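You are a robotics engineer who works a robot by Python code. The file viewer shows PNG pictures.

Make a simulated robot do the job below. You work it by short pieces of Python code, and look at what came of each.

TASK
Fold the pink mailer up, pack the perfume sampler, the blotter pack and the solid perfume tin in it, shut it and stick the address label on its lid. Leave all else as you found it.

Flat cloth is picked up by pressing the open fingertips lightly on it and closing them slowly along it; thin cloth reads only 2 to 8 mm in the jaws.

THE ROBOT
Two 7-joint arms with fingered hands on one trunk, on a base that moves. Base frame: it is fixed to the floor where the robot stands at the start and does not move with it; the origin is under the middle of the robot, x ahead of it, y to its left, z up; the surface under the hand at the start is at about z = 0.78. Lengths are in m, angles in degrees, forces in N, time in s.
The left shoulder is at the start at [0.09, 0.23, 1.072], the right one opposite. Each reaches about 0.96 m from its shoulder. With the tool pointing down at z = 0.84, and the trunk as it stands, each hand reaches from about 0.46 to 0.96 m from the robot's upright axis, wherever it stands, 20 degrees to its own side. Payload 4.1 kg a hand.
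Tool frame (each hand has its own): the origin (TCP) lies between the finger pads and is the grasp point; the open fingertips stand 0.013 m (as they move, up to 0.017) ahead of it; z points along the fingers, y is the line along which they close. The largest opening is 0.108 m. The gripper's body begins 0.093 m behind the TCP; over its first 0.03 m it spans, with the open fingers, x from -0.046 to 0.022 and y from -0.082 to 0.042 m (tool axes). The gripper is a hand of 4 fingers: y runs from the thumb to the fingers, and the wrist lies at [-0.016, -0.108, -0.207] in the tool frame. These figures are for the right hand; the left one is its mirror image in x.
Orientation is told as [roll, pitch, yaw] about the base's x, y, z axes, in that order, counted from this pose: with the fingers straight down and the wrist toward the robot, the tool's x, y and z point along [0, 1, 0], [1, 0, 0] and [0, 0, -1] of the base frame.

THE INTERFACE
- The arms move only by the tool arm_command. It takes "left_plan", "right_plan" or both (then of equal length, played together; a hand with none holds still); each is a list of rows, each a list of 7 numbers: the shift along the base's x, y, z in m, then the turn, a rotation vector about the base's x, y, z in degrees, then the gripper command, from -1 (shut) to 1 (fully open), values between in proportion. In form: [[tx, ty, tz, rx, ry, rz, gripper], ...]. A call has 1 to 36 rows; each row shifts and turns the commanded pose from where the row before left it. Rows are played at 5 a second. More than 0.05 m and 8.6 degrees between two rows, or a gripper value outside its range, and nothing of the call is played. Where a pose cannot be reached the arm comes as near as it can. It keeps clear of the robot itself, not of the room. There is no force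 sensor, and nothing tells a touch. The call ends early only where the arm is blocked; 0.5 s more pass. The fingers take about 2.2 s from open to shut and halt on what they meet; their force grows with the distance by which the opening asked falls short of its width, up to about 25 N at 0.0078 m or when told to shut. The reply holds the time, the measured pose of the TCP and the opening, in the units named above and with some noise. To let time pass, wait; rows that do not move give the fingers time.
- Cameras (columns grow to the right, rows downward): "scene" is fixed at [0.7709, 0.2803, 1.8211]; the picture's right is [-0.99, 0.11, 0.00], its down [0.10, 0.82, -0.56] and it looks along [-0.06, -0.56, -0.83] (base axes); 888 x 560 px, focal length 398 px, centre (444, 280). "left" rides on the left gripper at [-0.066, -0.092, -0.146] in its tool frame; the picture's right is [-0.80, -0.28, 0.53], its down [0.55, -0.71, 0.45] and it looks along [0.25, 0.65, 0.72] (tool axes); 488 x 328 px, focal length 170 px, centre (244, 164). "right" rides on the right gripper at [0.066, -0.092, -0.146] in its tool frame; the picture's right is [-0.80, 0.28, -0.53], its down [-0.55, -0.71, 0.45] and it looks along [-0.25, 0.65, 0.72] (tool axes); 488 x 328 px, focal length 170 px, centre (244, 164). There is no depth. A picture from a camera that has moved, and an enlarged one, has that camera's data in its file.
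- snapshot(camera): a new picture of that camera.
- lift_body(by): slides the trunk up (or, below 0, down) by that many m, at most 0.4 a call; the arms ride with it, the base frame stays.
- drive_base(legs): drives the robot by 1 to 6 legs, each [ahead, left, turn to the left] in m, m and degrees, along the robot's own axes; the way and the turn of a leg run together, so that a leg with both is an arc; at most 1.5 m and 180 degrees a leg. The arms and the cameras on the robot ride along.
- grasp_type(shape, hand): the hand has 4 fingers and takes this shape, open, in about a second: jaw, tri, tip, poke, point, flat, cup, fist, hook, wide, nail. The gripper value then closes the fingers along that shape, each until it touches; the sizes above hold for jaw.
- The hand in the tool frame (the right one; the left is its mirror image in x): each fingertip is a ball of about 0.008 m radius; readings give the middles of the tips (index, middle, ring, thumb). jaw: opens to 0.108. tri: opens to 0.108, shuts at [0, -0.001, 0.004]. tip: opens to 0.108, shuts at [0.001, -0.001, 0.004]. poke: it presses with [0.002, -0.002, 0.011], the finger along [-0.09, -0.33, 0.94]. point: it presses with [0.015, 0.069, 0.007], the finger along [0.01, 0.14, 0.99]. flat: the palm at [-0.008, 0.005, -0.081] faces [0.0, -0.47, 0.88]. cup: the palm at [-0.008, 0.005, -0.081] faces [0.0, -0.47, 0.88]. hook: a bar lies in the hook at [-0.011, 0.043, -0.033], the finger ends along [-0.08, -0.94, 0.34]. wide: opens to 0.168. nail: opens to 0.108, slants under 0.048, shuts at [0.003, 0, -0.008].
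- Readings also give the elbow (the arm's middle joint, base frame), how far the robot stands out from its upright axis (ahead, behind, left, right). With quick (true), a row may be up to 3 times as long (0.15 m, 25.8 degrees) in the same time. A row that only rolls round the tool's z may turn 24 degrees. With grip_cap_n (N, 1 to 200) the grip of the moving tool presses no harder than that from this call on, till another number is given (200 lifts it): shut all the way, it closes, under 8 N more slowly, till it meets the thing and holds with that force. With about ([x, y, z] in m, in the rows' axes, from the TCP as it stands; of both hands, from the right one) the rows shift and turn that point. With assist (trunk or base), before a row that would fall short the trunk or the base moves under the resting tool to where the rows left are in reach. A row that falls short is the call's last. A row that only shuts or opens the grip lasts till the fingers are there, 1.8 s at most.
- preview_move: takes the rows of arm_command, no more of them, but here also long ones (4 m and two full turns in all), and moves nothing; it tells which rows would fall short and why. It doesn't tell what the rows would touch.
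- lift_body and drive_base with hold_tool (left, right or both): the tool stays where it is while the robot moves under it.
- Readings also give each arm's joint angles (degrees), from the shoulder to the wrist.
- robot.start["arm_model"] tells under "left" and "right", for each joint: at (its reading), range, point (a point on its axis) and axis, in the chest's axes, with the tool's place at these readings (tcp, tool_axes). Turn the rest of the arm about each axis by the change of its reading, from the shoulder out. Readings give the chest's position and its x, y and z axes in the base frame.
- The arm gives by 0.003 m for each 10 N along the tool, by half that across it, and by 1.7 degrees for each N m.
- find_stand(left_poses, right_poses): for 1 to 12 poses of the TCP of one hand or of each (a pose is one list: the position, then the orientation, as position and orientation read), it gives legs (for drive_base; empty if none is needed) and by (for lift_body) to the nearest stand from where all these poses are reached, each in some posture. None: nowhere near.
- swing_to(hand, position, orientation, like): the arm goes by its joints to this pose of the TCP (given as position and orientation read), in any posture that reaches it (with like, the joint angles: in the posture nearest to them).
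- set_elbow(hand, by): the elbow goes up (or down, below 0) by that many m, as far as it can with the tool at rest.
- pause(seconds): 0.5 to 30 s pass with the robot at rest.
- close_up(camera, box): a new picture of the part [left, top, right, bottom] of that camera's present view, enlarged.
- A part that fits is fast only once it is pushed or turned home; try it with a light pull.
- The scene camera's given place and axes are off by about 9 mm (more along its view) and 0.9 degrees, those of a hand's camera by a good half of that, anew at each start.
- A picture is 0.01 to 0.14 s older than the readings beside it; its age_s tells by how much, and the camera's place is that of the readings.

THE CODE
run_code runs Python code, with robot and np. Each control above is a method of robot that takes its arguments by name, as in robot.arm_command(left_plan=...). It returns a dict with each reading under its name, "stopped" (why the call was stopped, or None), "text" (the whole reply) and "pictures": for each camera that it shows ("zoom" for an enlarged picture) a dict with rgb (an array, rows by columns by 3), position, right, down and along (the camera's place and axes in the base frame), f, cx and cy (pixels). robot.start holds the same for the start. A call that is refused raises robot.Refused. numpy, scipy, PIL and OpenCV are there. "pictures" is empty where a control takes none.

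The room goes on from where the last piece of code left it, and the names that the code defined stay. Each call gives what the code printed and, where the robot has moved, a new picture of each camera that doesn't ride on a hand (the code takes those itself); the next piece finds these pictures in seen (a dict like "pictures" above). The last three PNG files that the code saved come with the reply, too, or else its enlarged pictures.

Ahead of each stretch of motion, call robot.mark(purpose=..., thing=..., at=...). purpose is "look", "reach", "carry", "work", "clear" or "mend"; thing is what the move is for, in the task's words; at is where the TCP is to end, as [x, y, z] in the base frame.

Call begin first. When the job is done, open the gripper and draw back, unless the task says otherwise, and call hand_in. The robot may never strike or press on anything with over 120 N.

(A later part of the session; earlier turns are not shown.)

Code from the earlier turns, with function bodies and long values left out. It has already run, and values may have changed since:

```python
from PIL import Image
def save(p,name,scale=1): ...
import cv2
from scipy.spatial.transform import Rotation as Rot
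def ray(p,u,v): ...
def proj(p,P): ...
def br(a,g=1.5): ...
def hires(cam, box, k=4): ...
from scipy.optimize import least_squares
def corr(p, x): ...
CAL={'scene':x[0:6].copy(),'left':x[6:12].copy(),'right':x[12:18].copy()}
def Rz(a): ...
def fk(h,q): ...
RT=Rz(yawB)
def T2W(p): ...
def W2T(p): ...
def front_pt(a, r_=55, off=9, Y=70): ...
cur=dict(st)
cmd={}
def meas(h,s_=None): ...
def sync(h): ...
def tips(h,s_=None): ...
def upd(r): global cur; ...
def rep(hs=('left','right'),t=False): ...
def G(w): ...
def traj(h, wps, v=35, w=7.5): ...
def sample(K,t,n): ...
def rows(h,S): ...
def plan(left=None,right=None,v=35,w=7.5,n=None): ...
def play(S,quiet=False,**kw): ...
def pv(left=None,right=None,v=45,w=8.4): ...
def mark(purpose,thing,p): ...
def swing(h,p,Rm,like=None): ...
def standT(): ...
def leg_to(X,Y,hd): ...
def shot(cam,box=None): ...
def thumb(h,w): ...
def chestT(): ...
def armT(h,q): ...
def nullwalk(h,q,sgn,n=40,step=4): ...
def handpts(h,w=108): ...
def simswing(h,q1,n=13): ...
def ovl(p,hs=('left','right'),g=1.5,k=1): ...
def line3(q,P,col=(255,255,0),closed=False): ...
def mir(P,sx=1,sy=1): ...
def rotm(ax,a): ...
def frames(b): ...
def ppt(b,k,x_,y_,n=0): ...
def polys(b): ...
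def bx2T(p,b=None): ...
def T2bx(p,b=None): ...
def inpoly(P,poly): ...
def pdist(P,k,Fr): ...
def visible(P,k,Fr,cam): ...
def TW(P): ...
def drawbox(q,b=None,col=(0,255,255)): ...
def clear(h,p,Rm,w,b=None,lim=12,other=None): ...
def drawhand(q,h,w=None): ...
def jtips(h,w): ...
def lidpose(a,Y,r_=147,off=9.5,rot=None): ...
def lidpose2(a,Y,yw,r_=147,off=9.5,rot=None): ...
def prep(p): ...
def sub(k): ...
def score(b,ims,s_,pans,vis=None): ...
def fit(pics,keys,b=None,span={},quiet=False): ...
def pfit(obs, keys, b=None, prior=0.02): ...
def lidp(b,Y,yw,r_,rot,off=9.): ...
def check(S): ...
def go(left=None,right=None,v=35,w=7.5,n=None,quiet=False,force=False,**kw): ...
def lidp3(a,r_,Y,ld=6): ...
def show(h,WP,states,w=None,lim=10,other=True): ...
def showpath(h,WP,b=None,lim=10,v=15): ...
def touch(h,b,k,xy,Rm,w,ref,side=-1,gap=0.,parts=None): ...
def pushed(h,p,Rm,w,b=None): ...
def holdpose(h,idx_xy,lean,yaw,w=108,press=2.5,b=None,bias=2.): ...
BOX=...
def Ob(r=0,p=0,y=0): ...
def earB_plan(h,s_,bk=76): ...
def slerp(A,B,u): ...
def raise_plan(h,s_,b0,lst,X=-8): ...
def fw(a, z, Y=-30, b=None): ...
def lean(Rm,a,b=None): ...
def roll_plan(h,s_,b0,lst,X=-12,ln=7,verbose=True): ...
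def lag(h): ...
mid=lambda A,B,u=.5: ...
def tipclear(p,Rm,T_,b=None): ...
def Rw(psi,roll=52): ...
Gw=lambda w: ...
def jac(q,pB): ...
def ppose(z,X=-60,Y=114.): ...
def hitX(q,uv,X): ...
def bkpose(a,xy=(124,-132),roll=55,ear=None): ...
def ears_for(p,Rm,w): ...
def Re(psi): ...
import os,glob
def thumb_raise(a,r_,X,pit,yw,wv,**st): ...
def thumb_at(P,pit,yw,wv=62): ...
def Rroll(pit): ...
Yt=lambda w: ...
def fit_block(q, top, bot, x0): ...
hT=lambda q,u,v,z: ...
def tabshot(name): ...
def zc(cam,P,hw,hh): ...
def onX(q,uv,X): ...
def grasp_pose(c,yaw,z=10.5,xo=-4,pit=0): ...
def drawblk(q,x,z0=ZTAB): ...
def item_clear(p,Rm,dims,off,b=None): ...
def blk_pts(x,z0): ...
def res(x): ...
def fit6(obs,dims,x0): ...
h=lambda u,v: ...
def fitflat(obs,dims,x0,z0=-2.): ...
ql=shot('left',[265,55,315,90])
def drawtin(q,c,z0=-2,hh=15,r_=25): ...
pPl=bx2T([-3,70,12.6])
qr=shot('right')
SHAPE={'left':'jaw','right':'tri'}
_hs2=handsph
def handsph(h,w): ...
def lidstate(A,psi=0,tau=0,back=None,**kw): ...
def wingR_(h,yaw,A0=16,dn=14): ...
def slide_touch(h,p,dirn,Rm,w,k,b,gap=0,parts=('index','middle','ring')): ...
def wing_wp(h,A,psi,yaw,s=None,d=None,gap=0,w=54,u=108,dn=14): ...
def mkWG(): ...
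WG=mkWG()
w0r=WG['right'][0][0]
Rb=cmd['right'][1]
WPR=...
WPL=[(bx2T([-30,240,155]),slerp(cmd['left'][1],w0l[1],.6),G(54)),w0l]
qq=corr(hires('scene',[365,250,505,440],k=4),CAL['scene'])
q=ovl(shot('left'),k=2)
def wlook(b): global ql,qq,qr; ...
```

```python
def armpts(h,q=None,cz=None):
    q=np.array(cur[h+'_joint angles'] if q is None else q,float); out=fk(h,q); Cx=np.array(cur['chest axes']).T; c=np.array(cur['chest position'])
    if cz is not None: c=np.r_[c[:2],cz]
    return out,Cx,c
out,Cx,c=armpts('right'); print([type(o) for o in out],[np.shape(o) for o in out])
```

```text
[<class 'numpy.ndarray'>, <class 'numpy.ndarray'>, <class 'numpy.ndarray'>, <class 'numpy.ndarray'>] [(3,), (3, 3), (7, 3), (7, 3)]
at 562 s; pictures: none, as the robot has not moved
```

```python
def armT(h,q=None,dz=0):
    q=np.array(cur[h+'_joint angles'] if q is None else q,float); _,_,pts,axs=fk(h,q); Cx=np.array(cur['chest axes']).T; c=np.array(cur['chest position'])+[0,0,dz]
    return np.array([W2T(Cx@p+c) for p in pts]),(RT.T@Cx@axs.T).T
q=ovl(shot('scene',[430,180,700,350]),g=1.6,hs=())
P,Ax=armT('right'); print(np.round(P),np.round(Ax,2))
for s_,col in((1,(255,0,0)),(-1,(0,255,0))):
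    for t in(40,80,120):
        uv=proj(q,T2W(P[5]+Ax[5]*s_*t)); cv2.circle(q['rgb'],tuple(uv.astype(int).tolist()),5,col,-1)
for p in P[3:]: cv2.circle(q['rgb'],tuple(proj(q,T2W(p)).astype(int).tolist()),5,(255,255,0),-1)
save(q,'a.png')
q=ovl(shot('left'),k=2,hs=()); 
for s_,col in((1,(255,0,0)),(-1,(0,255,0))):
    for t in(40,80,120):
        uv=proj(q,T2W(P[5]+Ax[5]*s_*t)); cv2.circle(q['rgb'],tuple(np.clip(uv,-1e4,1e4).astype(int).tolist()),5,col,-1)
save(q,'b.png')
PL,AL=armT('left',[16.5,16.9,-10.2,133.4,10.5,-58.0,82.3]); print(np.round(PL),np.round(AL,2))
```

```text
[[-453. -165.  262.]
 [-445. -238.  264.]
 [-412. -330.  204.]
 [-304. -532.   61.]
 [-219. -463.   72.]
 [ -72. -318.  182.]
 [ -22. -296.  178.]] [[ 0.   -0.95  0.3 ]
 [-0.93 -0.11 -0.35]
 [ 0.29 -0.8  -0.52]
 [ 0.26 -0.46  0.85]
 [ 0.57  0.78  0.25]
 [ 0.28 -0.47  0.84]
 [ 0.91  0.41 -0.07]]
[[-455.  166.  262.]
 [-449.  240.  262.]
 [-417.  271.  157.]
 [-311.  338.  -82.]
 [-232.  300.  -16.]
 [-101.  277.  176.]
 [ -49.  260.  173.]] [[ 0.   -0.96 -0.29]
 [ 0.96 -0.08  0.27]
 [-0.28 -0.28  0.92]
 [-0.17 -0.93 -0.33]
 [-0.49  0.37 -0.79]
 [-0.32 -0.92 -0.23]
 [-0.95  0.31  0.07]]
at 562 s; pictures: a.png, b.png
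```

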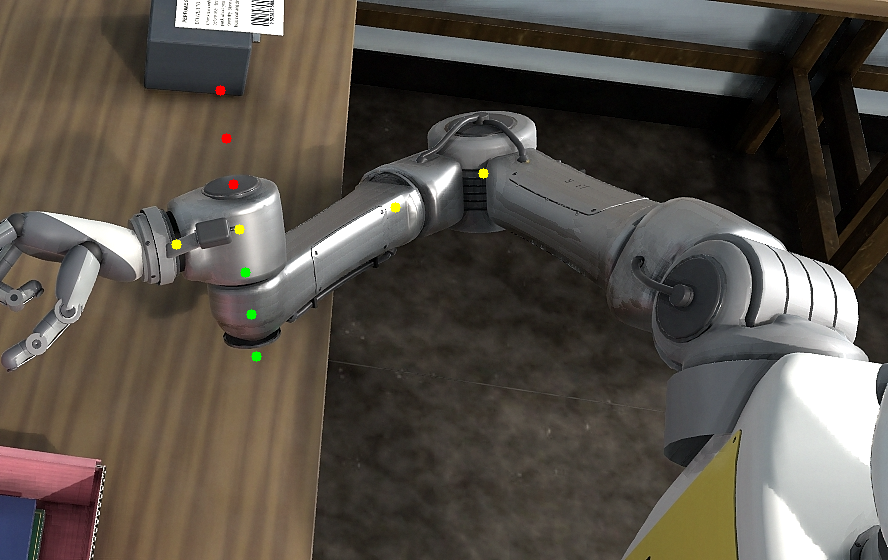

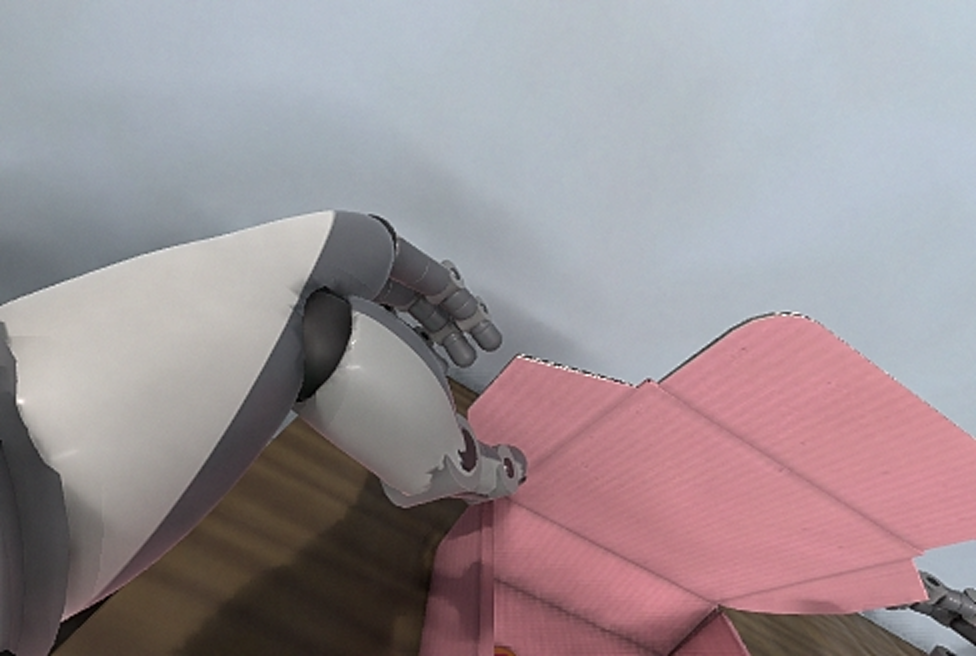

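```python
def foresph(h,q=None,dz=0):
    P,Ax=armT(h,q,dz); s_=-1 if h=='right' else 1; e=P[5]+Ax[5]*s_*72
    return np.array([P[3]+(P[4]-P[3])*t for t in np.linspace(0,1,4)]+[P[4]+(e-P[4])*t for t in np.linspace(0,1,12)]+[P[5]+Ax[5]*s_*t for t in(0,30,60,80)])
def tabdist(P): return np.linalg.norm(np.maximum(0,np.stack([-180-P[:,0],P[:,1]-266,P[:,2]+2.5],1)),axis=1).min()
def iksw(h,p,Rm,q0,ez,dz=0):
    # IK with the elbow at height ez (T frame)
    def r_(q):
        pp,RR,pts,_=fk(h,q); Cx=np.array(cur['chest axes']).T; c=np.array(cur['chest position'])+[0,0,dz]
        return np.r_[W2T(Cx@pp+c)-p,3*np.degrees(Rot.from_matrix(RT.T@Cx@RR@Rm.T).as_rotvec()),0.3*(W2T(Cx@pts[3]+c)[2]-ez)]
    return least_squares(r_,q0).x
for dz,ez in((0,80),(0,0),(0,-50),(.12,120),(.12,50)):
    qs_={hh:np.array(cur[hh+'_joint angles'],float) for hh in('left','right')}; print('dz',dz,'elbow z',ez)
    for i in(2,3,5,7,9):
        F_={}
        for hh in qs_: qs_[hh]=iksw(hh,*WG[hh][i][0][:2],qs_[hh],ez,dz); F_[hh]=foresph(hh,qs_[hh],dz)
        print('  ',i,np.round(qs_['left']).astype(int),np.round(qs_['right']).astype(int),'table %.0f %.0f'%(tabdist(F_['left'])-42,tabdist(F_['right'])-42),'each other %.0f'%(np.linalg.norm(F_['left'][:,None]-F_['right'],axis=2).min()-84))
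print(check(plan(left=[w[0] for w in WG['left'][1:]],right=[w[0] for w in WG['right'][1:]],v=14)))
```

```text
dz 0 elbow z 80
   2 [ 29  57 -50 131 -24 -53 150] [ 22  59 -39 127 -18 -37 146] table 37 38 each other 427
   3 [ 40  50 -66 132 -31 -84 160] [ 31  55 -54 131 -29 -67 159] table 28 28 each other 293
   5 [  51   36  -74  126  -30 -113  166] [  45   44  -68  129  -30 -100  166] table 32 31 each other 100
   7 [  50   38  -74  129  -31 -105  162] [ 43  46 -67 132 -30 -91 161] table 35 33 each other 121
   9 [  49   40  -82  137  -29 -108  160] [ 40  50 -73 139 -30 -91 157] table 27 26 each other 169
dz 0 elbow z 0
   2 [ 20  44 -36 133 -16 -52 129] [ 15  44 -26 130  -1 -40 117] table 27 14 each other 367
   3 [ 28  39 -50 132 -33 -77 144] [ 21  43 -40 131 -26 -62 141] table 1 1 each other 247
   5 [  38   27  -59  124  -41 -103  150] [ 32  34 -53 127 -37 -92 150] table -23 -23 each other 58
   7 [ 37  29 -60 128 -39 -96 146] [ 31  35 -52 131 -34 -83 145] table -21 -19 each other 78
   9 [  35   33  -67  135  -37 -100  144] [ 26  40 -57 138 -32 -84 141] table -11 9 each other 124
dz 0 elbow z -50
   2 [ 15  32 -28 134  -9 -53 112] [ 13  32 -17 132   9 -46  97] table 11 6 each other 332
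   3 [ 21  29 -41 131 -34 -72 132] [ 16  32 -31 131 -24 -59 126] table -9 -6 each other 214
   5 [ 29  18 -49 123 -48 -94 139] [ 25  24 -43 126 -41 -84 138] table -37 -30 each other 31
   7 [ 29  20 -50 126 -43 -88 135] [ 24  25 -43 130 -36 -77 133] table -27 -18 each other 48
   9 [ 26  26 -58 134 -41 -93 132] [ 19  31 -48 137 -33 -79 129] table 6 17 each other 94
dz 0.12 elbow z 120
   2 [ 15  47 -47 117 -43 -39 156] [ 11  47 -37 112 -39 -22 153] table 36 37 each other 443
   3 [ 24  43 -62 118 -47 -70 166] [ 17  46 -51 116 -47 -53 165] table 28 28 each other 306
   5 [  36   33  -74  113  -44 -100  172] [ 30  39 -67 115 -45 -86 171] table 33 33 each other 112
   7 [ 35  34 -74 116 -45 -92 167] [ 28  40 -65 118 -46 -77 166] table 38 38 each other 135
   9 [ 33  38 -81 121 -44 -93 164] [ 23  44 -69 123 -46 -75 161] table 32 26 each other 173
dz 0.12 elbow z 50
   2 [  6  31 -33 119 -29 -32 126] [  4  31 -23 119  -4 -25 103] table 42 52 each other 351
   3 [ 11  30 -45 117 -50 -56 149] [  6  31 -34 116 -43 -41 144] table 29 29 each other 257
   5 [ 21  23 -56 111 -55 -85 157] [ 16  27 -48 114 -52 -72 156] table 23 25 each other 76
   7 [ 20  24 -56 114 -53 -77 153] [ 14  28 -48 117 -50 -63 151] table 31 33 each other 94
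   9 [ 16  29 -62 120 -51 -78 148] [  7  32 -50 122 -48 -61 143] table 33 29 each other 133
True
at 562 s; pictures: scene
```

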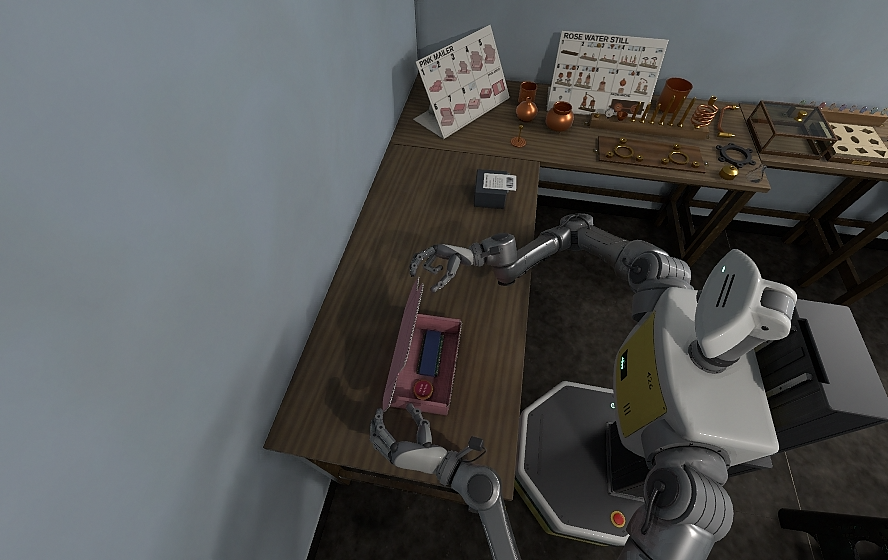

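```python
mark('mend','forearms clear of the table',cmd['left'][0])
upd(robot.lift_body(by=0.13,hold_tool='both')); rep(); sync('left'); sync('right')
def armrep():
    F_={hh:foresph(hh) for hh in('left','right')}
    print('elbows',np.round(W2T(cur['left_elbow'])),np.round(W2T(cur['right_elbow'])),'table %.0f %.0f'%(tabdist(F_['left'])-42,tabdist(F_['right'])-42),'each other %.0f'%(np.linalg.norm(F_['left'][:,None]-F_['right'],axis=2).min()-84))
armrep()
mark('work','lid wings of the pink mailer',WG['right'][-1][0][0])
go(left=[WG['left'][1][0]+(16,),WG['left'][2][0]+(10,)],right=[WG['right'][1][0]+(16,),WG['right'][2][0]+(10,)])
armrep(); wlook(WG['left'][2][1])
```

```text
left t=564.3 pos [106.8 164.  160.5] err [-0.1  2.  -1.6] [-0.1  0.  -0. ] w 0.0534 q [13, 46, -39, 114, -35, -30, 148]
right t=564.3 pos [ 123.4 -187.   161.1] err [-0.2  2.  -1.2] [-0.2  0.1 -0.1] w 0.0539 q [10, 42, -29, 114, -11, -20, 121]
elbows [-348.  495.  124.] [-360. -485.  107.] table 59 71 each other 457
left t=565.9 pos [ 79.8 137.9 145.6] err [-0. -0.  4.] [ 0.3 -0.2  0. ] w 0.0535 q [10, 41, -40, 116, -41, -34, 147]
right t=565.9 pos [  93.6 -167.2  143.3] err [-1.9  0.5  1.7] [0.2 0.  0.3] w 0.054 q [5, 36, -28, 116, -16, -22, 119]
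elbows [-370.  470.   99.] [-391. -449.   78.] table 41 52 each other 392
at 566 s; pictures: scene, a.png, b.png, c.png
```

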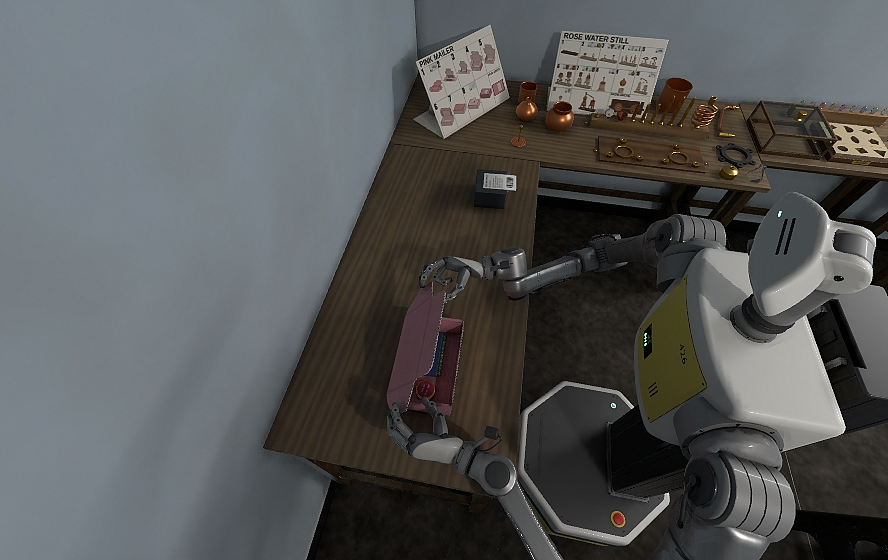

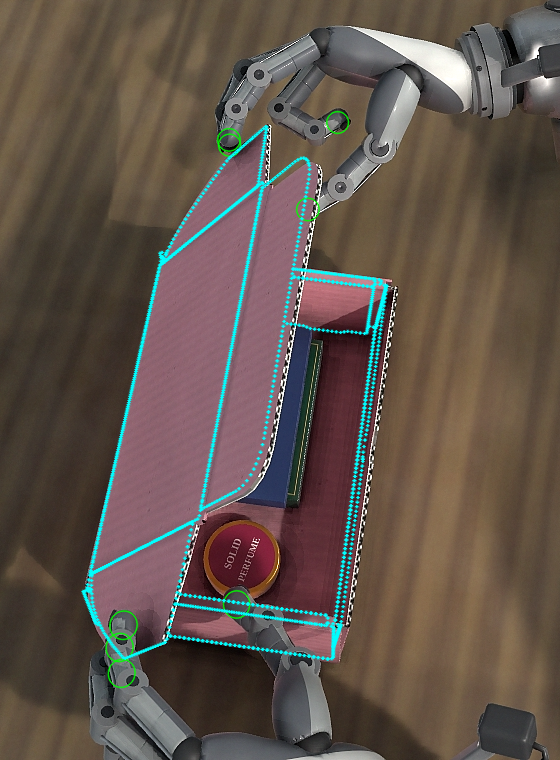

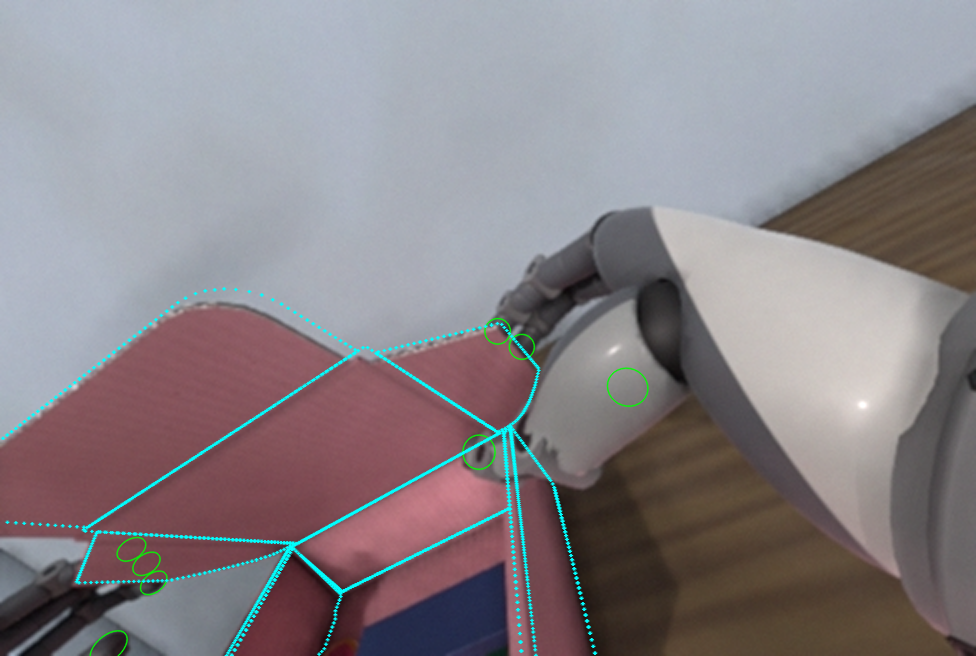

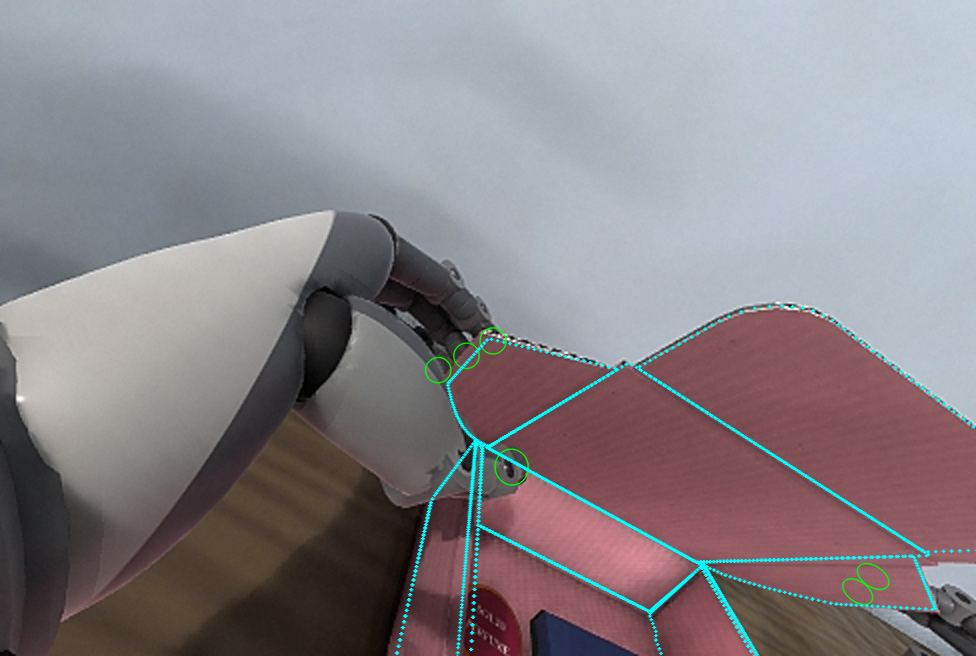

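```python
obs=[(qq,'front',(-147,-118),(396,288)),(qq,'front',(-147,118),(346,625)),(qq,'sideL',(-78,121),(339,660)),(qq,'lid',(297,110),(201,517)),(qq,'wingL',(268.2,171.2),(168,639)),(qq,'wingR',(268.2,-171.2),(269,126)),(qr,'wingR',(268.2,-171.2),h(502,326)),(qr,'lid',(297,-110),h(366,357)),(ql,'wingL',(268.2,171.2),h(490,331)),(ql,'lid',(297,110),h(623,362))]
b=pfit(obs,['x','y','yaw','lid','wingL','wingR'],lidstate(31,7))
BOX.update(x=b['x'],y=b['y'],yaw=b['yaw']); ex_=Rz(BOX['yaw'])[:,0]; ey_=Rz(BOX['yaw'])[:,1]
WG=mkWG()
for hh in WG: print(hh,np.round(T2bx(cmd[hh][0]),1),[np.round(T2bx(w[0][0])).tolist() for w in WG[hh][2:5]],clear(hh,*cmd[hh],54,b,6))
```

```text
{'x': 79.9, 'y': -14.9, 'yaw': 2.4, 'lid': 31.0, 'wingL': 3.9, 'wingR': 4.9} res mm [2.  1.  1.8 2.1 2.4 2.  1.9 4.2 1.8 4.1]
left [  6.4 152.7 141.6] [[4.0, 153.0, 142.0], [3.0, 144.0, 141.0], [9.0, 132.0, 144.0]] middle/wingL -1
right [   9.1 -153.2  141.6] [[4.0, -153.0, 142.0], [3.0, -144.0, 141.0], [8.0, -132.0, 144.0]] middle/wingR 2
at 566 s; pictures: none, as the robot has not moved
```

```python
go(left=[WG['left'][3][0]+(5,)],right=[WG['right'][3][0]+(5,)],w=5)
armrep(); wlook(WG['left'][3][1])
```

```text
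left t=567.8 pos [ 76.6 128.3 142.9] err [ 0.3 -1.   2.1] [ 0.  -0.2  0.1] w 0.0535 q [7, 27, -41, 116, -52, -51, 147]
right t=567.8 pos [  89.2 -159.4  141.5] err [ 0.6 -0.5  0.7] [ 0.4  0.2 -0.1] w 0.054 q [-1, 14, -23, 118, -34, -34, 119]
elbows [-387.  392.   46.] [-430. -322.   18.] table 32 42 each other 224
at 568 s; pictures: scene, a.png, b.png, c.png
```

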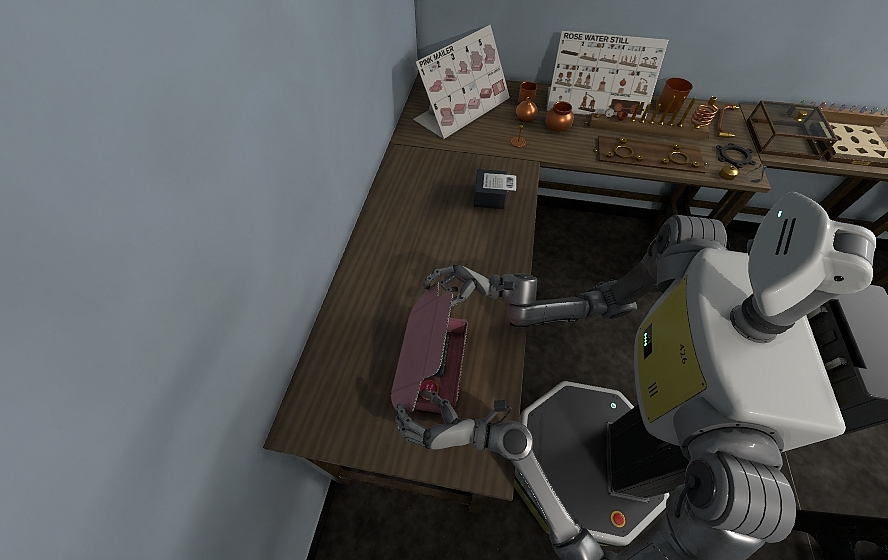

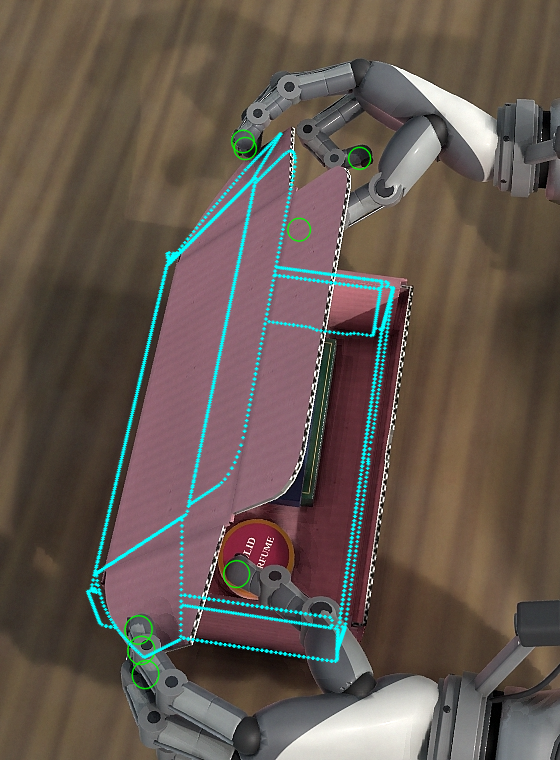

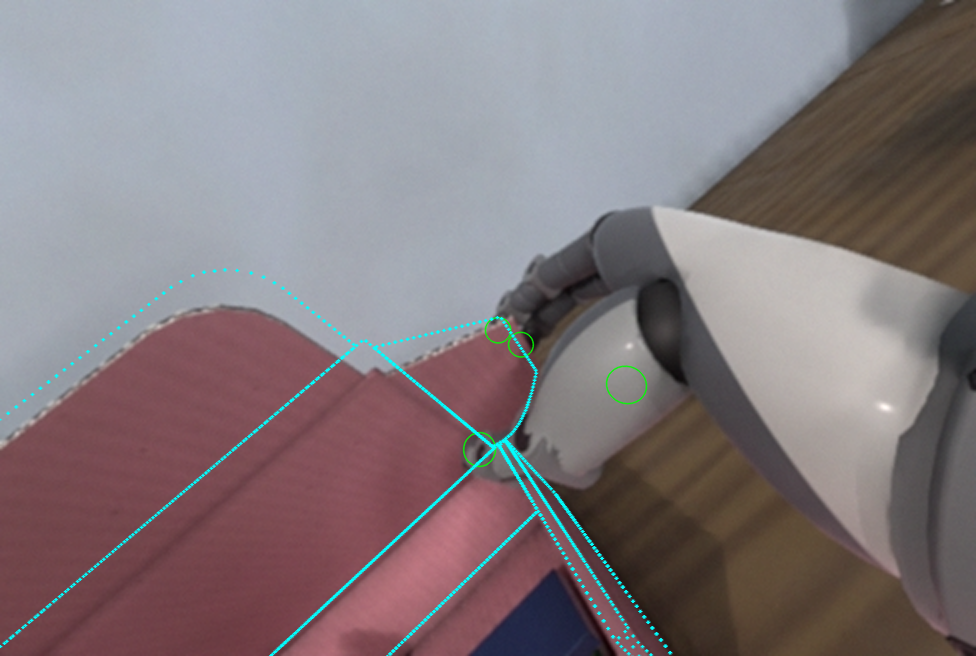

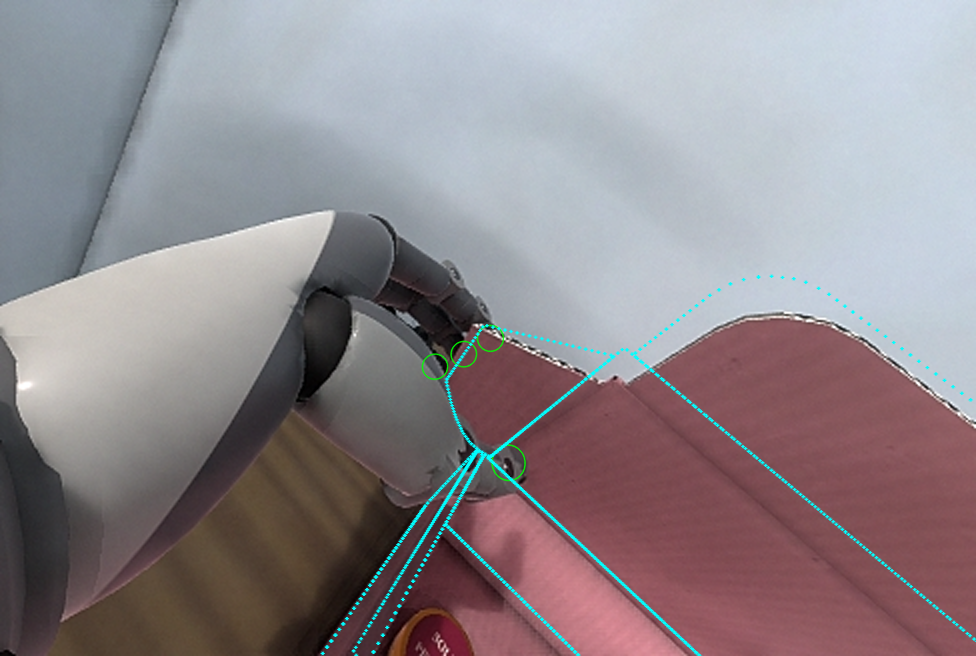

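```python
obs=[(qq,'front',(-147,-118),(411,288)),(qq,'front',(-147,118),(364,626)),(qq,'lid',(297,110),(227,520)),(qq,'wingL',(268.2,171.2),(191,643)),(qq,'wingR',(268.2,-171.2),(294,128)),(qr,'wingR',(268.2,-171.2),h(510,320)),(qr,'lid',(297,-110),h(374,370)),(ql,'wingL',(268.2,171.2),h(474,326)),(ql,'lid',(297,110),h(614,377))]
b=pfit(obs,['x','y','yaw','lid','wingL','wingR'],lidstate(33,7))
Fr=frames(b)
for hh,k in(('left','wingL'),('right','wingR')): print(hh,np.round((tips(hh)-Fr[k][1])@Fr[k][0],1),clear(hh,*meas(hh),54,b,6))
save(ovl(shot('right',[215,125,315,205]),k=2,hs=()),'b.png'); save(ovl(shot('left',[180,125,280,205]),k=2,hs=()),'c.png')
qa=corr(hires('scene',[410,255,480,315],k=8),CAL['scene']); qb=corr(hires('scene',[385,385,455,445],k=8),CAL['scene'])
Image.fromarray(np.hstack([br(qa['rgb'],1.8),br(qb['rgb'],1.8)])).save('a.png')
```

```text
{'x': 69.9, 'y': -16.3, 'yaw': 2.0, 'lid': 33.5, 'wingL': 5.4, 'wingR': 4.8} res mm [1.2 2.7 3.2 1.8 1.3 3.5 2.8 1.2 2.1]
left [[241.9 162.6 -20.6]
 [227.7 169.6 -10.4]
 [214.8 179.    0.5]
 [246.1 120.5  34.9]] ring/wingL -2
right [[ 238.6 -162.6  -21.3]
 [ 224.8 -168.5  -12.7]
 [ 256.8 -186.7   57.1]
 [ 244.2 -119.2   33.7]] middle/wingR 3
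at 568 s; pictures: b.png, c.png, a.png
```

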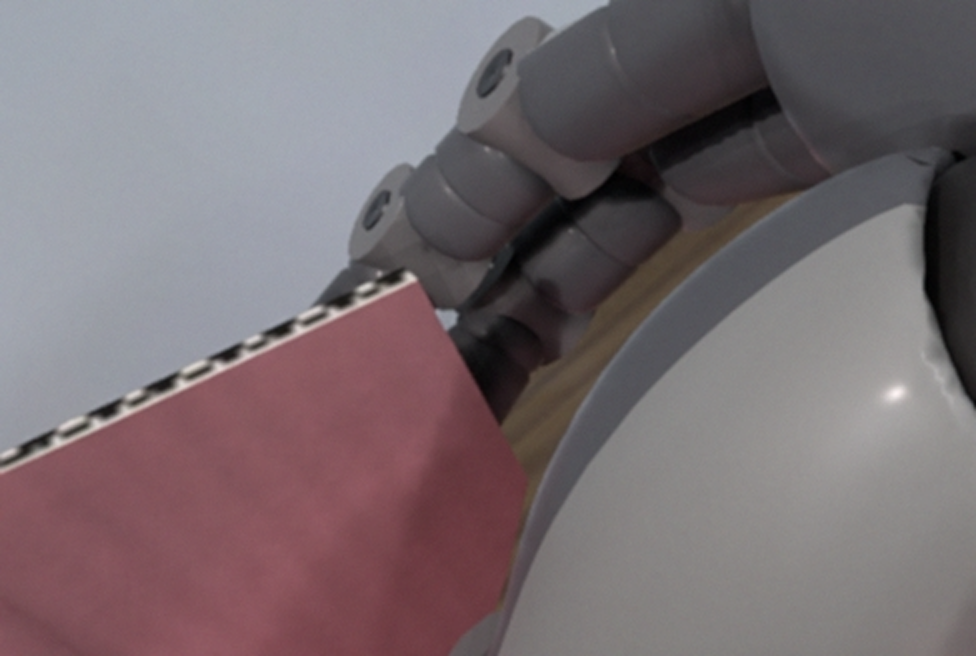

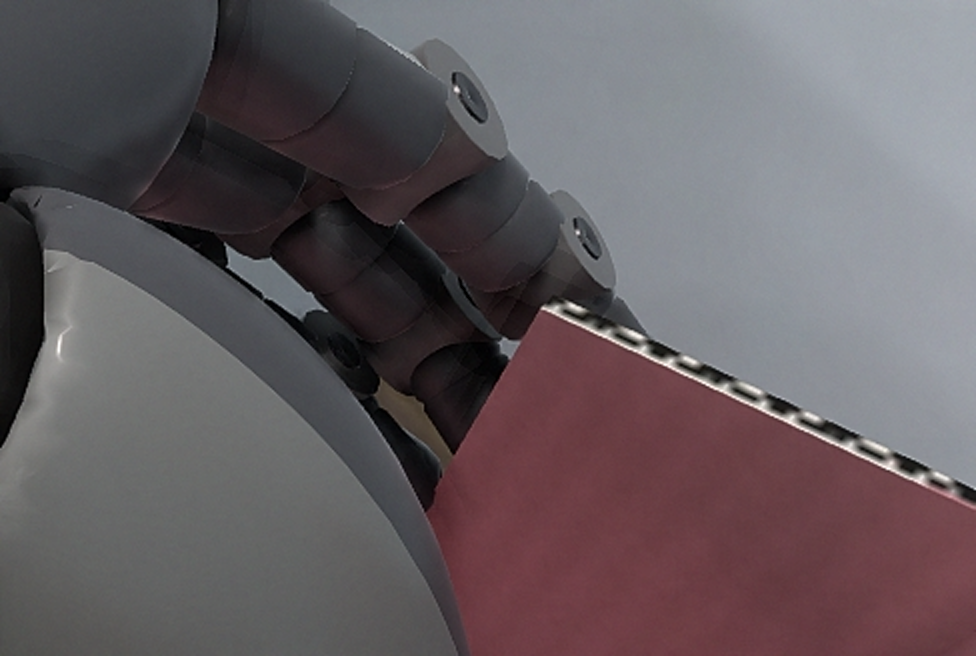

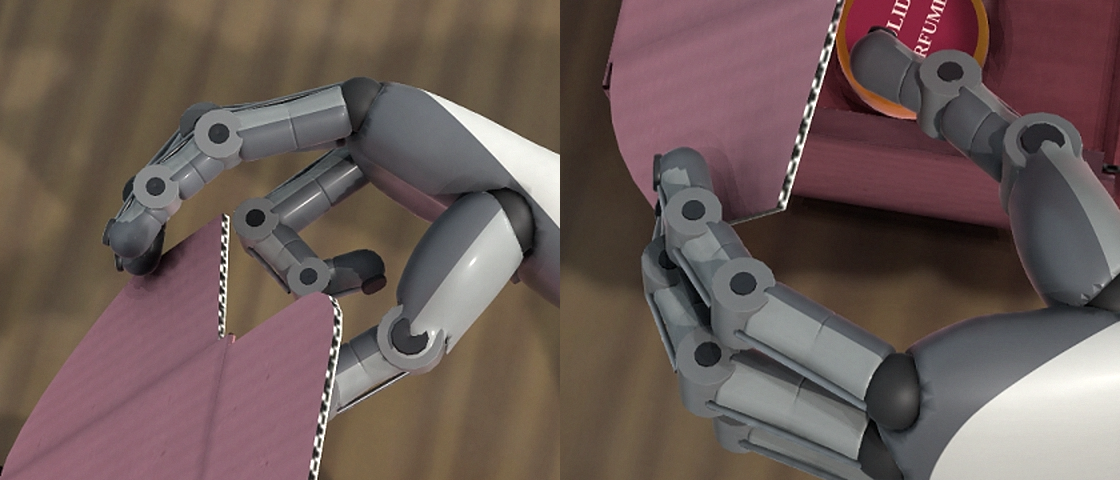

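```python
def ontool(q,uv,hh,xt):
    p_,R_=meas(hh); o,d=ray(q,*uv); o_=R_.T@(W2T(o)-p_); d_=R_.T@(W2T(o+d)-W2T(o)); return o_+d_*(xt-o_[0])/d_[0]
for nm_,uv,xt in(('pip',(218,133),18),('dip',(155,187),17),('tip',(133,240),9),('mcp',(368,97),12),('th ip',(408,335),8),('ring pip',(256,218),-22),('ring dip',(309,276),-20)): print('R',nm_,np.round(ontool(qa,uv,'right',xt),1))
for nm_,uv,xt in(('pip',(743-560,285),-18),('dip',(694-560,211),-17),('tip',(682-560,172),-9),('mcp',(893-560,388),-12),('th ip',(950-560,72),-5),('th mp',(1043-560,140),-5)): print('L',nm_,np.round(ontool(qb,uv,'left',xt),1))
print(cur['right_fingertips'],cur['left_fingertips'])
```

```text
R pip [ 18.   47.  -41.2]
R dip [ 17.   42.6 -13.7]
R tip [ 9.  33.5  1.5]
R mcp [ 12.   32.2 -90.9]
R th ip [  8.  -44.4 -57.8]
R ring pip [-22.   28.  -40.2]
R ring dip [-20.   -0.5 -44.2]
L pip [-18.   42.4 -37.4]
L dip [-17.   38.5 -10.6]
L tip [-9.  31.1  5.6]
L mcp [-12.   29.3 -83.7]
L th ip [ -5.  -47.1 -17.2]
L th mp [ -5.  -52.3 -51.4]
[[0.0087, 0.034, 0.004], [-0.0086, 0.035, 0.0042], [-0.027, -0.008, -0.0593], [-0.0031, -0.0352, 0.0035]] [[-0.0092, 0.0337, 0.0044], [0.0096, 0.0341, 0.0034], [0.0286, 0.0354, -0.0002], [0.0035, -0.035, 0.003]]
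at 568 s; pictures: none, as the robot has not moved
```

```python
BOX.update(x=b['x'],y=b['y'],yaw=b['yaw']); ex_=Rz(BOX['yaw'])[:,0]; ey_=Rz(BOX['yaw'])[:,1]
def finger(w,nm):
    # (tip,dip,pip,mcp) in the right hand's tool frame
    t=jtips('right',w)[{'index':0,'middle':1,'ring':2}[nm]]; m=np.array({'index':(12,32,-87),'middle':(-12,32,-92),'ring':(-36,32,-90)}[nm],float)
    L={'index':(18,27,50.3),'middle':(19,29,53),'ring':(18,27,50.3)}[nm]; d=t[1:]-m[1:]; D=np.linalg.norm(d); k=np.linspace(0,70,701)
    a=np.radians(np.stack([0*k,-1.25*k,-2.25*k],1)); V=np.stack([np.sin(a),np.cos(a)],2)*np.array(L[::-1])[None,:,None]; E=V.sum(1); i=np.abs(np.linalg.norm(E,axis=1)-D).argmin()
    r=np.arctan2(d[0],d[1])-np.arctan2(E[i,0],E[i,1]); a=a[i]+r; P=m[1:]+np.cumsum(np.stack([np.sin(a),np.cos(a)],1)*np.array(L[::-1])[:,None],0)
    xs=m[0]+(t[0]-m[0])*np.array([.53,.81]); return t,np.r_[xs[1],P[1]],np.r_[xs[0],P[0]],m
for w_ in(0,30,54,76,98,108): f_=finger(w_,'index'); print(w_,np.round(f_[1:3],1).tolist(),'slant %.0f'%np.degrees(np.arctan2(f_[1][1]-f_[0][1],f_[0][2]-f_[1][2])))
import functools
@functools.lru_cache(None)
def _hand(h,w,shape):
    A,nm=_hs2('right',w); k=[i for i,n_ in enumerate(nm) if n_ not in('index','middle','ring')]; S=[tuple(A[i])+(nm[i],) for i in k]
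    def cap(a,b,ra,rb,n_):
        a=np.array(a,float); b=np.array(b,float)
        for t in np.linspace(0,1,max(2,int(np.linalg.norm(b-a)/3))): S.append((*(a+(b-a)*t),ra+(rb-ra)*t,n_))
    for n_ in('index','middle','ring'):
        if n_=='ring' and shape=='tri': cap((-36,32,-90),(-30,28,-40),10,9,'cring'); cap((-30,28,-40),(-28,0,-44),9,8,'cring'); cap((-28,0,-44),(-27,-7,-60),8,8,'cring'); continue
        f_=finger(w,n_); cap(f_[0],f_[1],7.6,7.6,n_); cap(f_[1],f_[2],7.8,8.5,n_); cap(f_[2],f_[3],8.5,10,n_)
    A=np.array([s_[:4] for s_ in S]); 
    if h=='left': A[:,0]*=-1
    return A,[s_[4] for s_ in S]
def handsph(h,w): return _hand(h,round(float(w)),SHAPE[h])
def wing_wp(h,A,psi,yaw,s=None,d=None,gap=0,w=98,u=103,pt=8,lead=6):
    sg=1 if h=='left' else -1; k='wingL' if sg==1 else 'wingR'; b=lidstate(A,psi); Rm=wingR_(h,yaw,A0=A,dn=A+pt)@Rz(lead*sg); t=jtips(h,w)[0]
    if d is None:
        p=ppt(b,k,147.5+u,171.2*sg)+Rm[:,2]*s-Rm@t; p=slide_touch(h,p,Rm[:,1],Rm,w,k,b,gap)
    else:
        n=-frames(b)[k][0][:,2]; p=slide_touch(h,ppt(b,k,147.5+u,(110+d)*sg)-Rm@t,n,Rm,w,k,b,gap)
    return (p,Rm,G(w)),b
WS2=[dict(A=31,psi=6,yaw=36,s=9),dict(A=27,psi=20,yaw=28,s=10),dict(A=21,psi=36,yaw=26,s=10),dict(A=16,psi=55,yaw=26,s=10),dict(A=14,psi=76,yaw=28,d=49,w=76),dict(A=13,psi=96,yaw=30,d=45,w=54)]
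WH={hh:[wing_wp(hh,**k) for k in WS2] for hh in('left','right')}
for hh,oh in(('left','right'),('right','left')):
    print(hh,'now',np.round(T2bx(cmd[hh][0])),np.round([T2bx(t) for t in tips(hh)[:2]]).tolist())
    for (wp,b_),(wo,_) in zip(WH[hh],WH[oh]):
        w_=54*(wp[2]+1); A_,nm=handsph(hh,w_); P=wp[0]+A_[:,:3]@wp[1].T; dd=pdist(P,'wingL' if hh=='left' else 'wingR',frames(b_))-A_[:,3]
        print(hh,np.round(T2bx(wp[0])),'idx',np.round(T2bx(wp[0]+wp[1]@jtips(hh,w_)[0])),'wrist',np.round(T2bx(wp[0]+wp[1]@[16 if hh=='left' else -16,-108,-207])),{f:round(dd[[n_==f for n_ in nm]].min(),1) for f in sorted(set(nm)) if f in('index','middle','ring','cring','thumb')},clear(hh,wp[0],wp[1],w_,b_,-5,other=(wo[0],wo[1],w_)))
```

```text
0 [[9.6, 16.9, -11.6], [10.4, 26.0, -37.1]] slant 30
30 [[9.6, 32.4, -11.1], [10.4, 39.2, -37.2]] slant 33
54 [[9.6, 42.5, -12.0], [10.4, 46.2, -38.7]] slant 27
76 [[9.6, 50.3, -13.2], [10.4, 50.4, -40.2]] slant 17
98 [[9.6, 56.0, -14.0], [10.4, 51.5, -40.6]] slant 1
108 [[9.6, 55.1, -13.2], [10.4, 47.0, -39.0]] slant -17
left now [ 12. 145. 141.] [[37.0, 164.0, 157.0], [36.0, 170.0, 139.0]]
left [ -2. 136. 127.] idx [ 29. 173. 156.] wrist [-235.  155.  114.] {'index': np.float64(0.0), 'middle': np.float64(4.1), 'ring': np.float64(14.3), 'thumb': np.float64(67.3)} 
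left [ -4. 128. 128.] idx [ 23. 171. 153.] wrist [-238.  122.  117.] {'index': np.float64(0.0), 'middle': np.float64(3.4), 'ring': np.float64(11.9), 'thumb': np.float64(71.9)} 
left [ -6. 119. 131.] idx [ 21. 163. 153.] wrist [-240.  109.  124.] {'index': np.float64(0.0), 'middle': np.float64(3.2), 'ring': np.float64(9.4), 'thumb': np.float64(83.2)} 
left [-11. 104. 135.] idx [ 17. 148. 155.] wrist [-245.   96.  129.] {'index': np.float64(0.0), 'middle': np.float64(3.3), 'ring': np.float64(7.6), 'thumb': np.float64(91.1)} 
left [-13.  96. 141.] idx [ 12. 130. 159.] wrist [-247.   97.  136.] {'index': np.float64(-0.0), 'middle': np.float64(4.8), 'ring': np.float64(9.2), 'thumb': np.float64(68.9)} 
left [ -7.  89. 144.] idx [ 13. 114. 160.] wrist [-241.   99.  140.] {'index': np.float64(-0.0), 'middle': np.float64(6.4), 'ring': np.float64(13.4), 'thumb': np.float64(42.7)} 
right now [  14. -143.  141.] [[40.0, -164.0, 155.0], [40.0, -169.0, 139.0]]
right [  -2. -136.  127.] idx [  29. -173.  156.] wrist [-235. -155.  114.] {'cring': np.float64(45.2), 'index': np.float64(0.0), 'middle': np.float64(4.1), 'thumb': np.float64(67.3)} 
right [  -4. -128.  128.] idx [  23. -171.  153.] wrist [-238. -122.  117.] {'cring': np.float64(43.7), 'index': np.float64(0.0), 'middle': np.float64(3.4), 'thumb': np.float64(71.9)} 
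right [  -6. -119.  131.] idx [  21. -163.  153.] wrist [-240. -109.  124.] {'cring': np.float64(42.0), 'index': np.float64(0.0), 'middle': np.float64(3.2), 'thumb': np.float64(83.2)} 
right [ -11. -104.  135.] idx [  17. -148.  155.] wrist [-245.  -96.  129.] {'cring': np.float64(40.2), 'index': np.float64(0.0), 'middle': np.float64(3.3), 'thumb': np.float64(91.1)} 
right [-13. -96. 141.] idx [  12. -130.  159.] wrist [-247.  -97.  136.] {'cring': np.float64(36.4), 'index': np.float64(0.0), 'middle': np.float64(4.8), 'thumb': np.float64(68.9)} 
right [ -7. -89. 144.] idx [  13. -114.  160.] wrist [-241.  -99.  140.] {'cring': np.float64(39.0), 'index': np.float64(0.0), 'middle': np.float64(6.4), 'thumb': np.float64(42.7)}
at 568 s; pictures: none, as the robot has not moved
```

```python
for k in WS2: k['pt']=20
WH={hh:[wing_wp(hh,**k) for k in WS2] for hh in('left','right')}
for ez in(60,20,-10):
    qs_={hh:np.array(cur[hh+'_joint angles'],float) for hh in('left','right')}; print('elbow z',ez)
    for i in(0,2,3,5):
        F_={}
        for hh in qs_: qs_[hh]=iksw(hh,*WH[hh][i][0][:2],qs_[hh],ez); F_[hh]=foresph(hh,qs_[hh])
        print('  ',i,np.round(qs_['left']).astype(int),np.round(qs_['right']).astype(int),'table %.0f %.0f'%(tabdist(F_['left'])-42,tabdist(F_['right'])-42),'each other %.0f'%(np.linalg.norm(F_['left'][:,None]-F_['right'],axis=2).min()-84))
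print(check(plan(left=[w[0] for w in WH['left']],right=[w[0] for w in WH['right']],v=8)))
bnow=dict(b)
for hh in WH:
    print(hh,[np.round(T2bx(p_+R_@jtips(hh,54*(g_+1))[0])).tolist() for p_,R_,g_ in plan(**{hh:[WH[hh][0][0]]},n=6)[hh]])
    print([clear(hh,p_,R_,54*(g_+1),bnow,3) for p_,R_,g_ in plan(**{hh:[WH[hh][0][0]]},n=6)[hh]])
```

```text
elbow z 60
   0 [ 15  28 -54 116 -53 -76 134] [  9  30 -45 118 -51 -64 132] table 37 38 each other 161
   2 [ 20  24 -59 115 -52 -89 142] [ 14  28 -51 118 -50 -78 140] table 44 47 each other 77
   3 [ 21  23 -60 116 -51 -91 143] [ 15  27 -53 119 -49 -80 141] table 47 52 each other 52
   5 [ 21  23 -59 117 -48 -87 140] [ 16  27 -52 121 -46 -76 138] table 50 58 each other 49
elbow z 20
   0 [  5  15 -40 115 -58 -62 122] [  1  15 -32 117 -52 -50 116] table 39 40 each other 125
   2 [  8  12 -45 114 -59 -74 130] [  4  14 -38 117 -54 -64 126] table 45 47 each other 45
   3 [  9  11 -47 115 -58 -75 131] [  5  14 -40 118 -53 -66 127] table 51 53 each other 20
   5 [ 10  10 -46 116 -55 -72 127] [  6  13 -39 120 -49 -64 123] table 58 61 each other 14
elbow z -10
   0 [ -3   2 -30 115 -61 -48 111] [ -4   2 -23 117 -49 -40 101] table 44 48 each other 95
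   2 [  0   0 -36 113 -64 -60 122] [ -2   1 -29 117 -56 -52 115] table 50 53 each other 23
   3 [  1   0 -38 114 -63 -62 123] [ -2   1 -31 117 -55 -54 116] table 57 60 each other -2
   5 [  2   0 -37 115 -59 -61 118] [  0   1 -31 119 -50 -54 110] table 66 70 each other -8
True
left [[36.0, 167.0, 154.0], [35.0, 169.0, 154.0], [34.0, 170.0, 154.0], [32.0, 172.0, 154.0], [31.0, 173.0, 154.0], [29.0, 174.0, 154.0]]
['middle/wingL 1', 'middle/wingL 1', 'middle/wingL 2', 'middle/wingL 3', '', 'index/wingL 2']
right [[38.0, -165.0, 154.0], [36.0, -167.0, 154.0], [35.0, -169.0, 154.0], [33.0, -171.0, 154.0], [31.0, -172.0, 154.0], [29.0, -174.0, 154.0]]
['middle/wingR 1', 'middle/wingR 1', 'middle/wingR 1', 'middle/wingR 2', '', 'index/wingR 2']
at 568 s; pictures: scene
```

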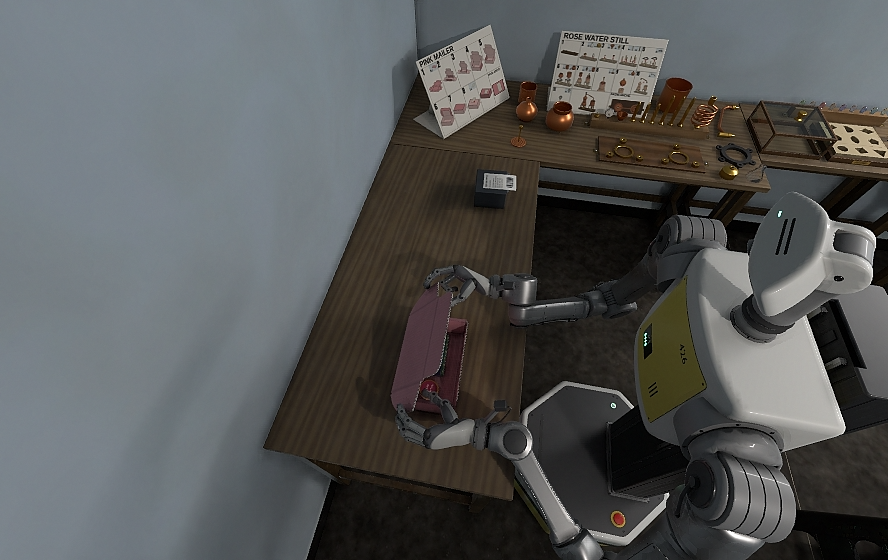

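```python
WS2=[dict(A=31,psi=6,yaw=36,s=11,gap=-1),dict(A=27,psi=20,yaw=28,s=11,gap=-1),dict(A=21,psi=36,yaw=27,s=11,gap=-1),dict(A=16,psi=55,yaw=29,s=11,gap=-1),dict(A=14,psi=76,yaw=32,d=49,w=76),dict(A=13,psi=96,yaw=35,d=45,w=54)]
for k in WS2: k['pt']=20
WH={hh:[wing_wp(hh,**k) for k in WS2] for hh in('left','right')}
go(left=[WH['left'][0][0]],right=[WH['right'][0][0]],n=6)
armrep(); wlook(WH['left'][0][1])
def wzoom():
    global qa,qb
    u,v=proj(shot('scene'),TW(tips('right')[:1]))[0]; qa=corr(hires('scene',[int(u-20),int(v-28),int(u+50),int(v+32)],k=8),CAL['scene'])
    u,v=proj(shot('scene'),TW(tips('left')[:1]))[0]; qb=corr(hires('scene',[int(u-20),int(v-25),int(u+50),int(v+35)],k=8),CAL['scene'])
    Image.fromarray(np.hstack([br(qa['rgb'],1.8),br(qb['rgb'],1.8)])).save('d.png')
Image.fromarray(np.hstack([np.array(Image.open('b.png'))[130:520,250:740],np.array(Image.open('c.png'))[130:520,250:740]])).save('b.png'); os.utime('a.png'); wzoom()
```

```text
left t=570.4 pos [ 61.1 119.3 128.6] err [-0.5 -0.7  3. ] [ 0.3 -0.1 -0. ] w 0.0968 q [10, 22, -47, 116, -56, -70, 128]
right t=570.4 pos [  72.3 -153.7  127. ] err [ 1.1 -0.9  1.4] [ 0.3 -0.   0.2] w 0.0993 q [0, 12, -30, 118, -52, -48, 114]
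elbows [-370.  356.   37.] [-428. -306.   16.] table 39 42 each other 127
at 570 s; pictures: scene, a.png, b.png, d.png
```

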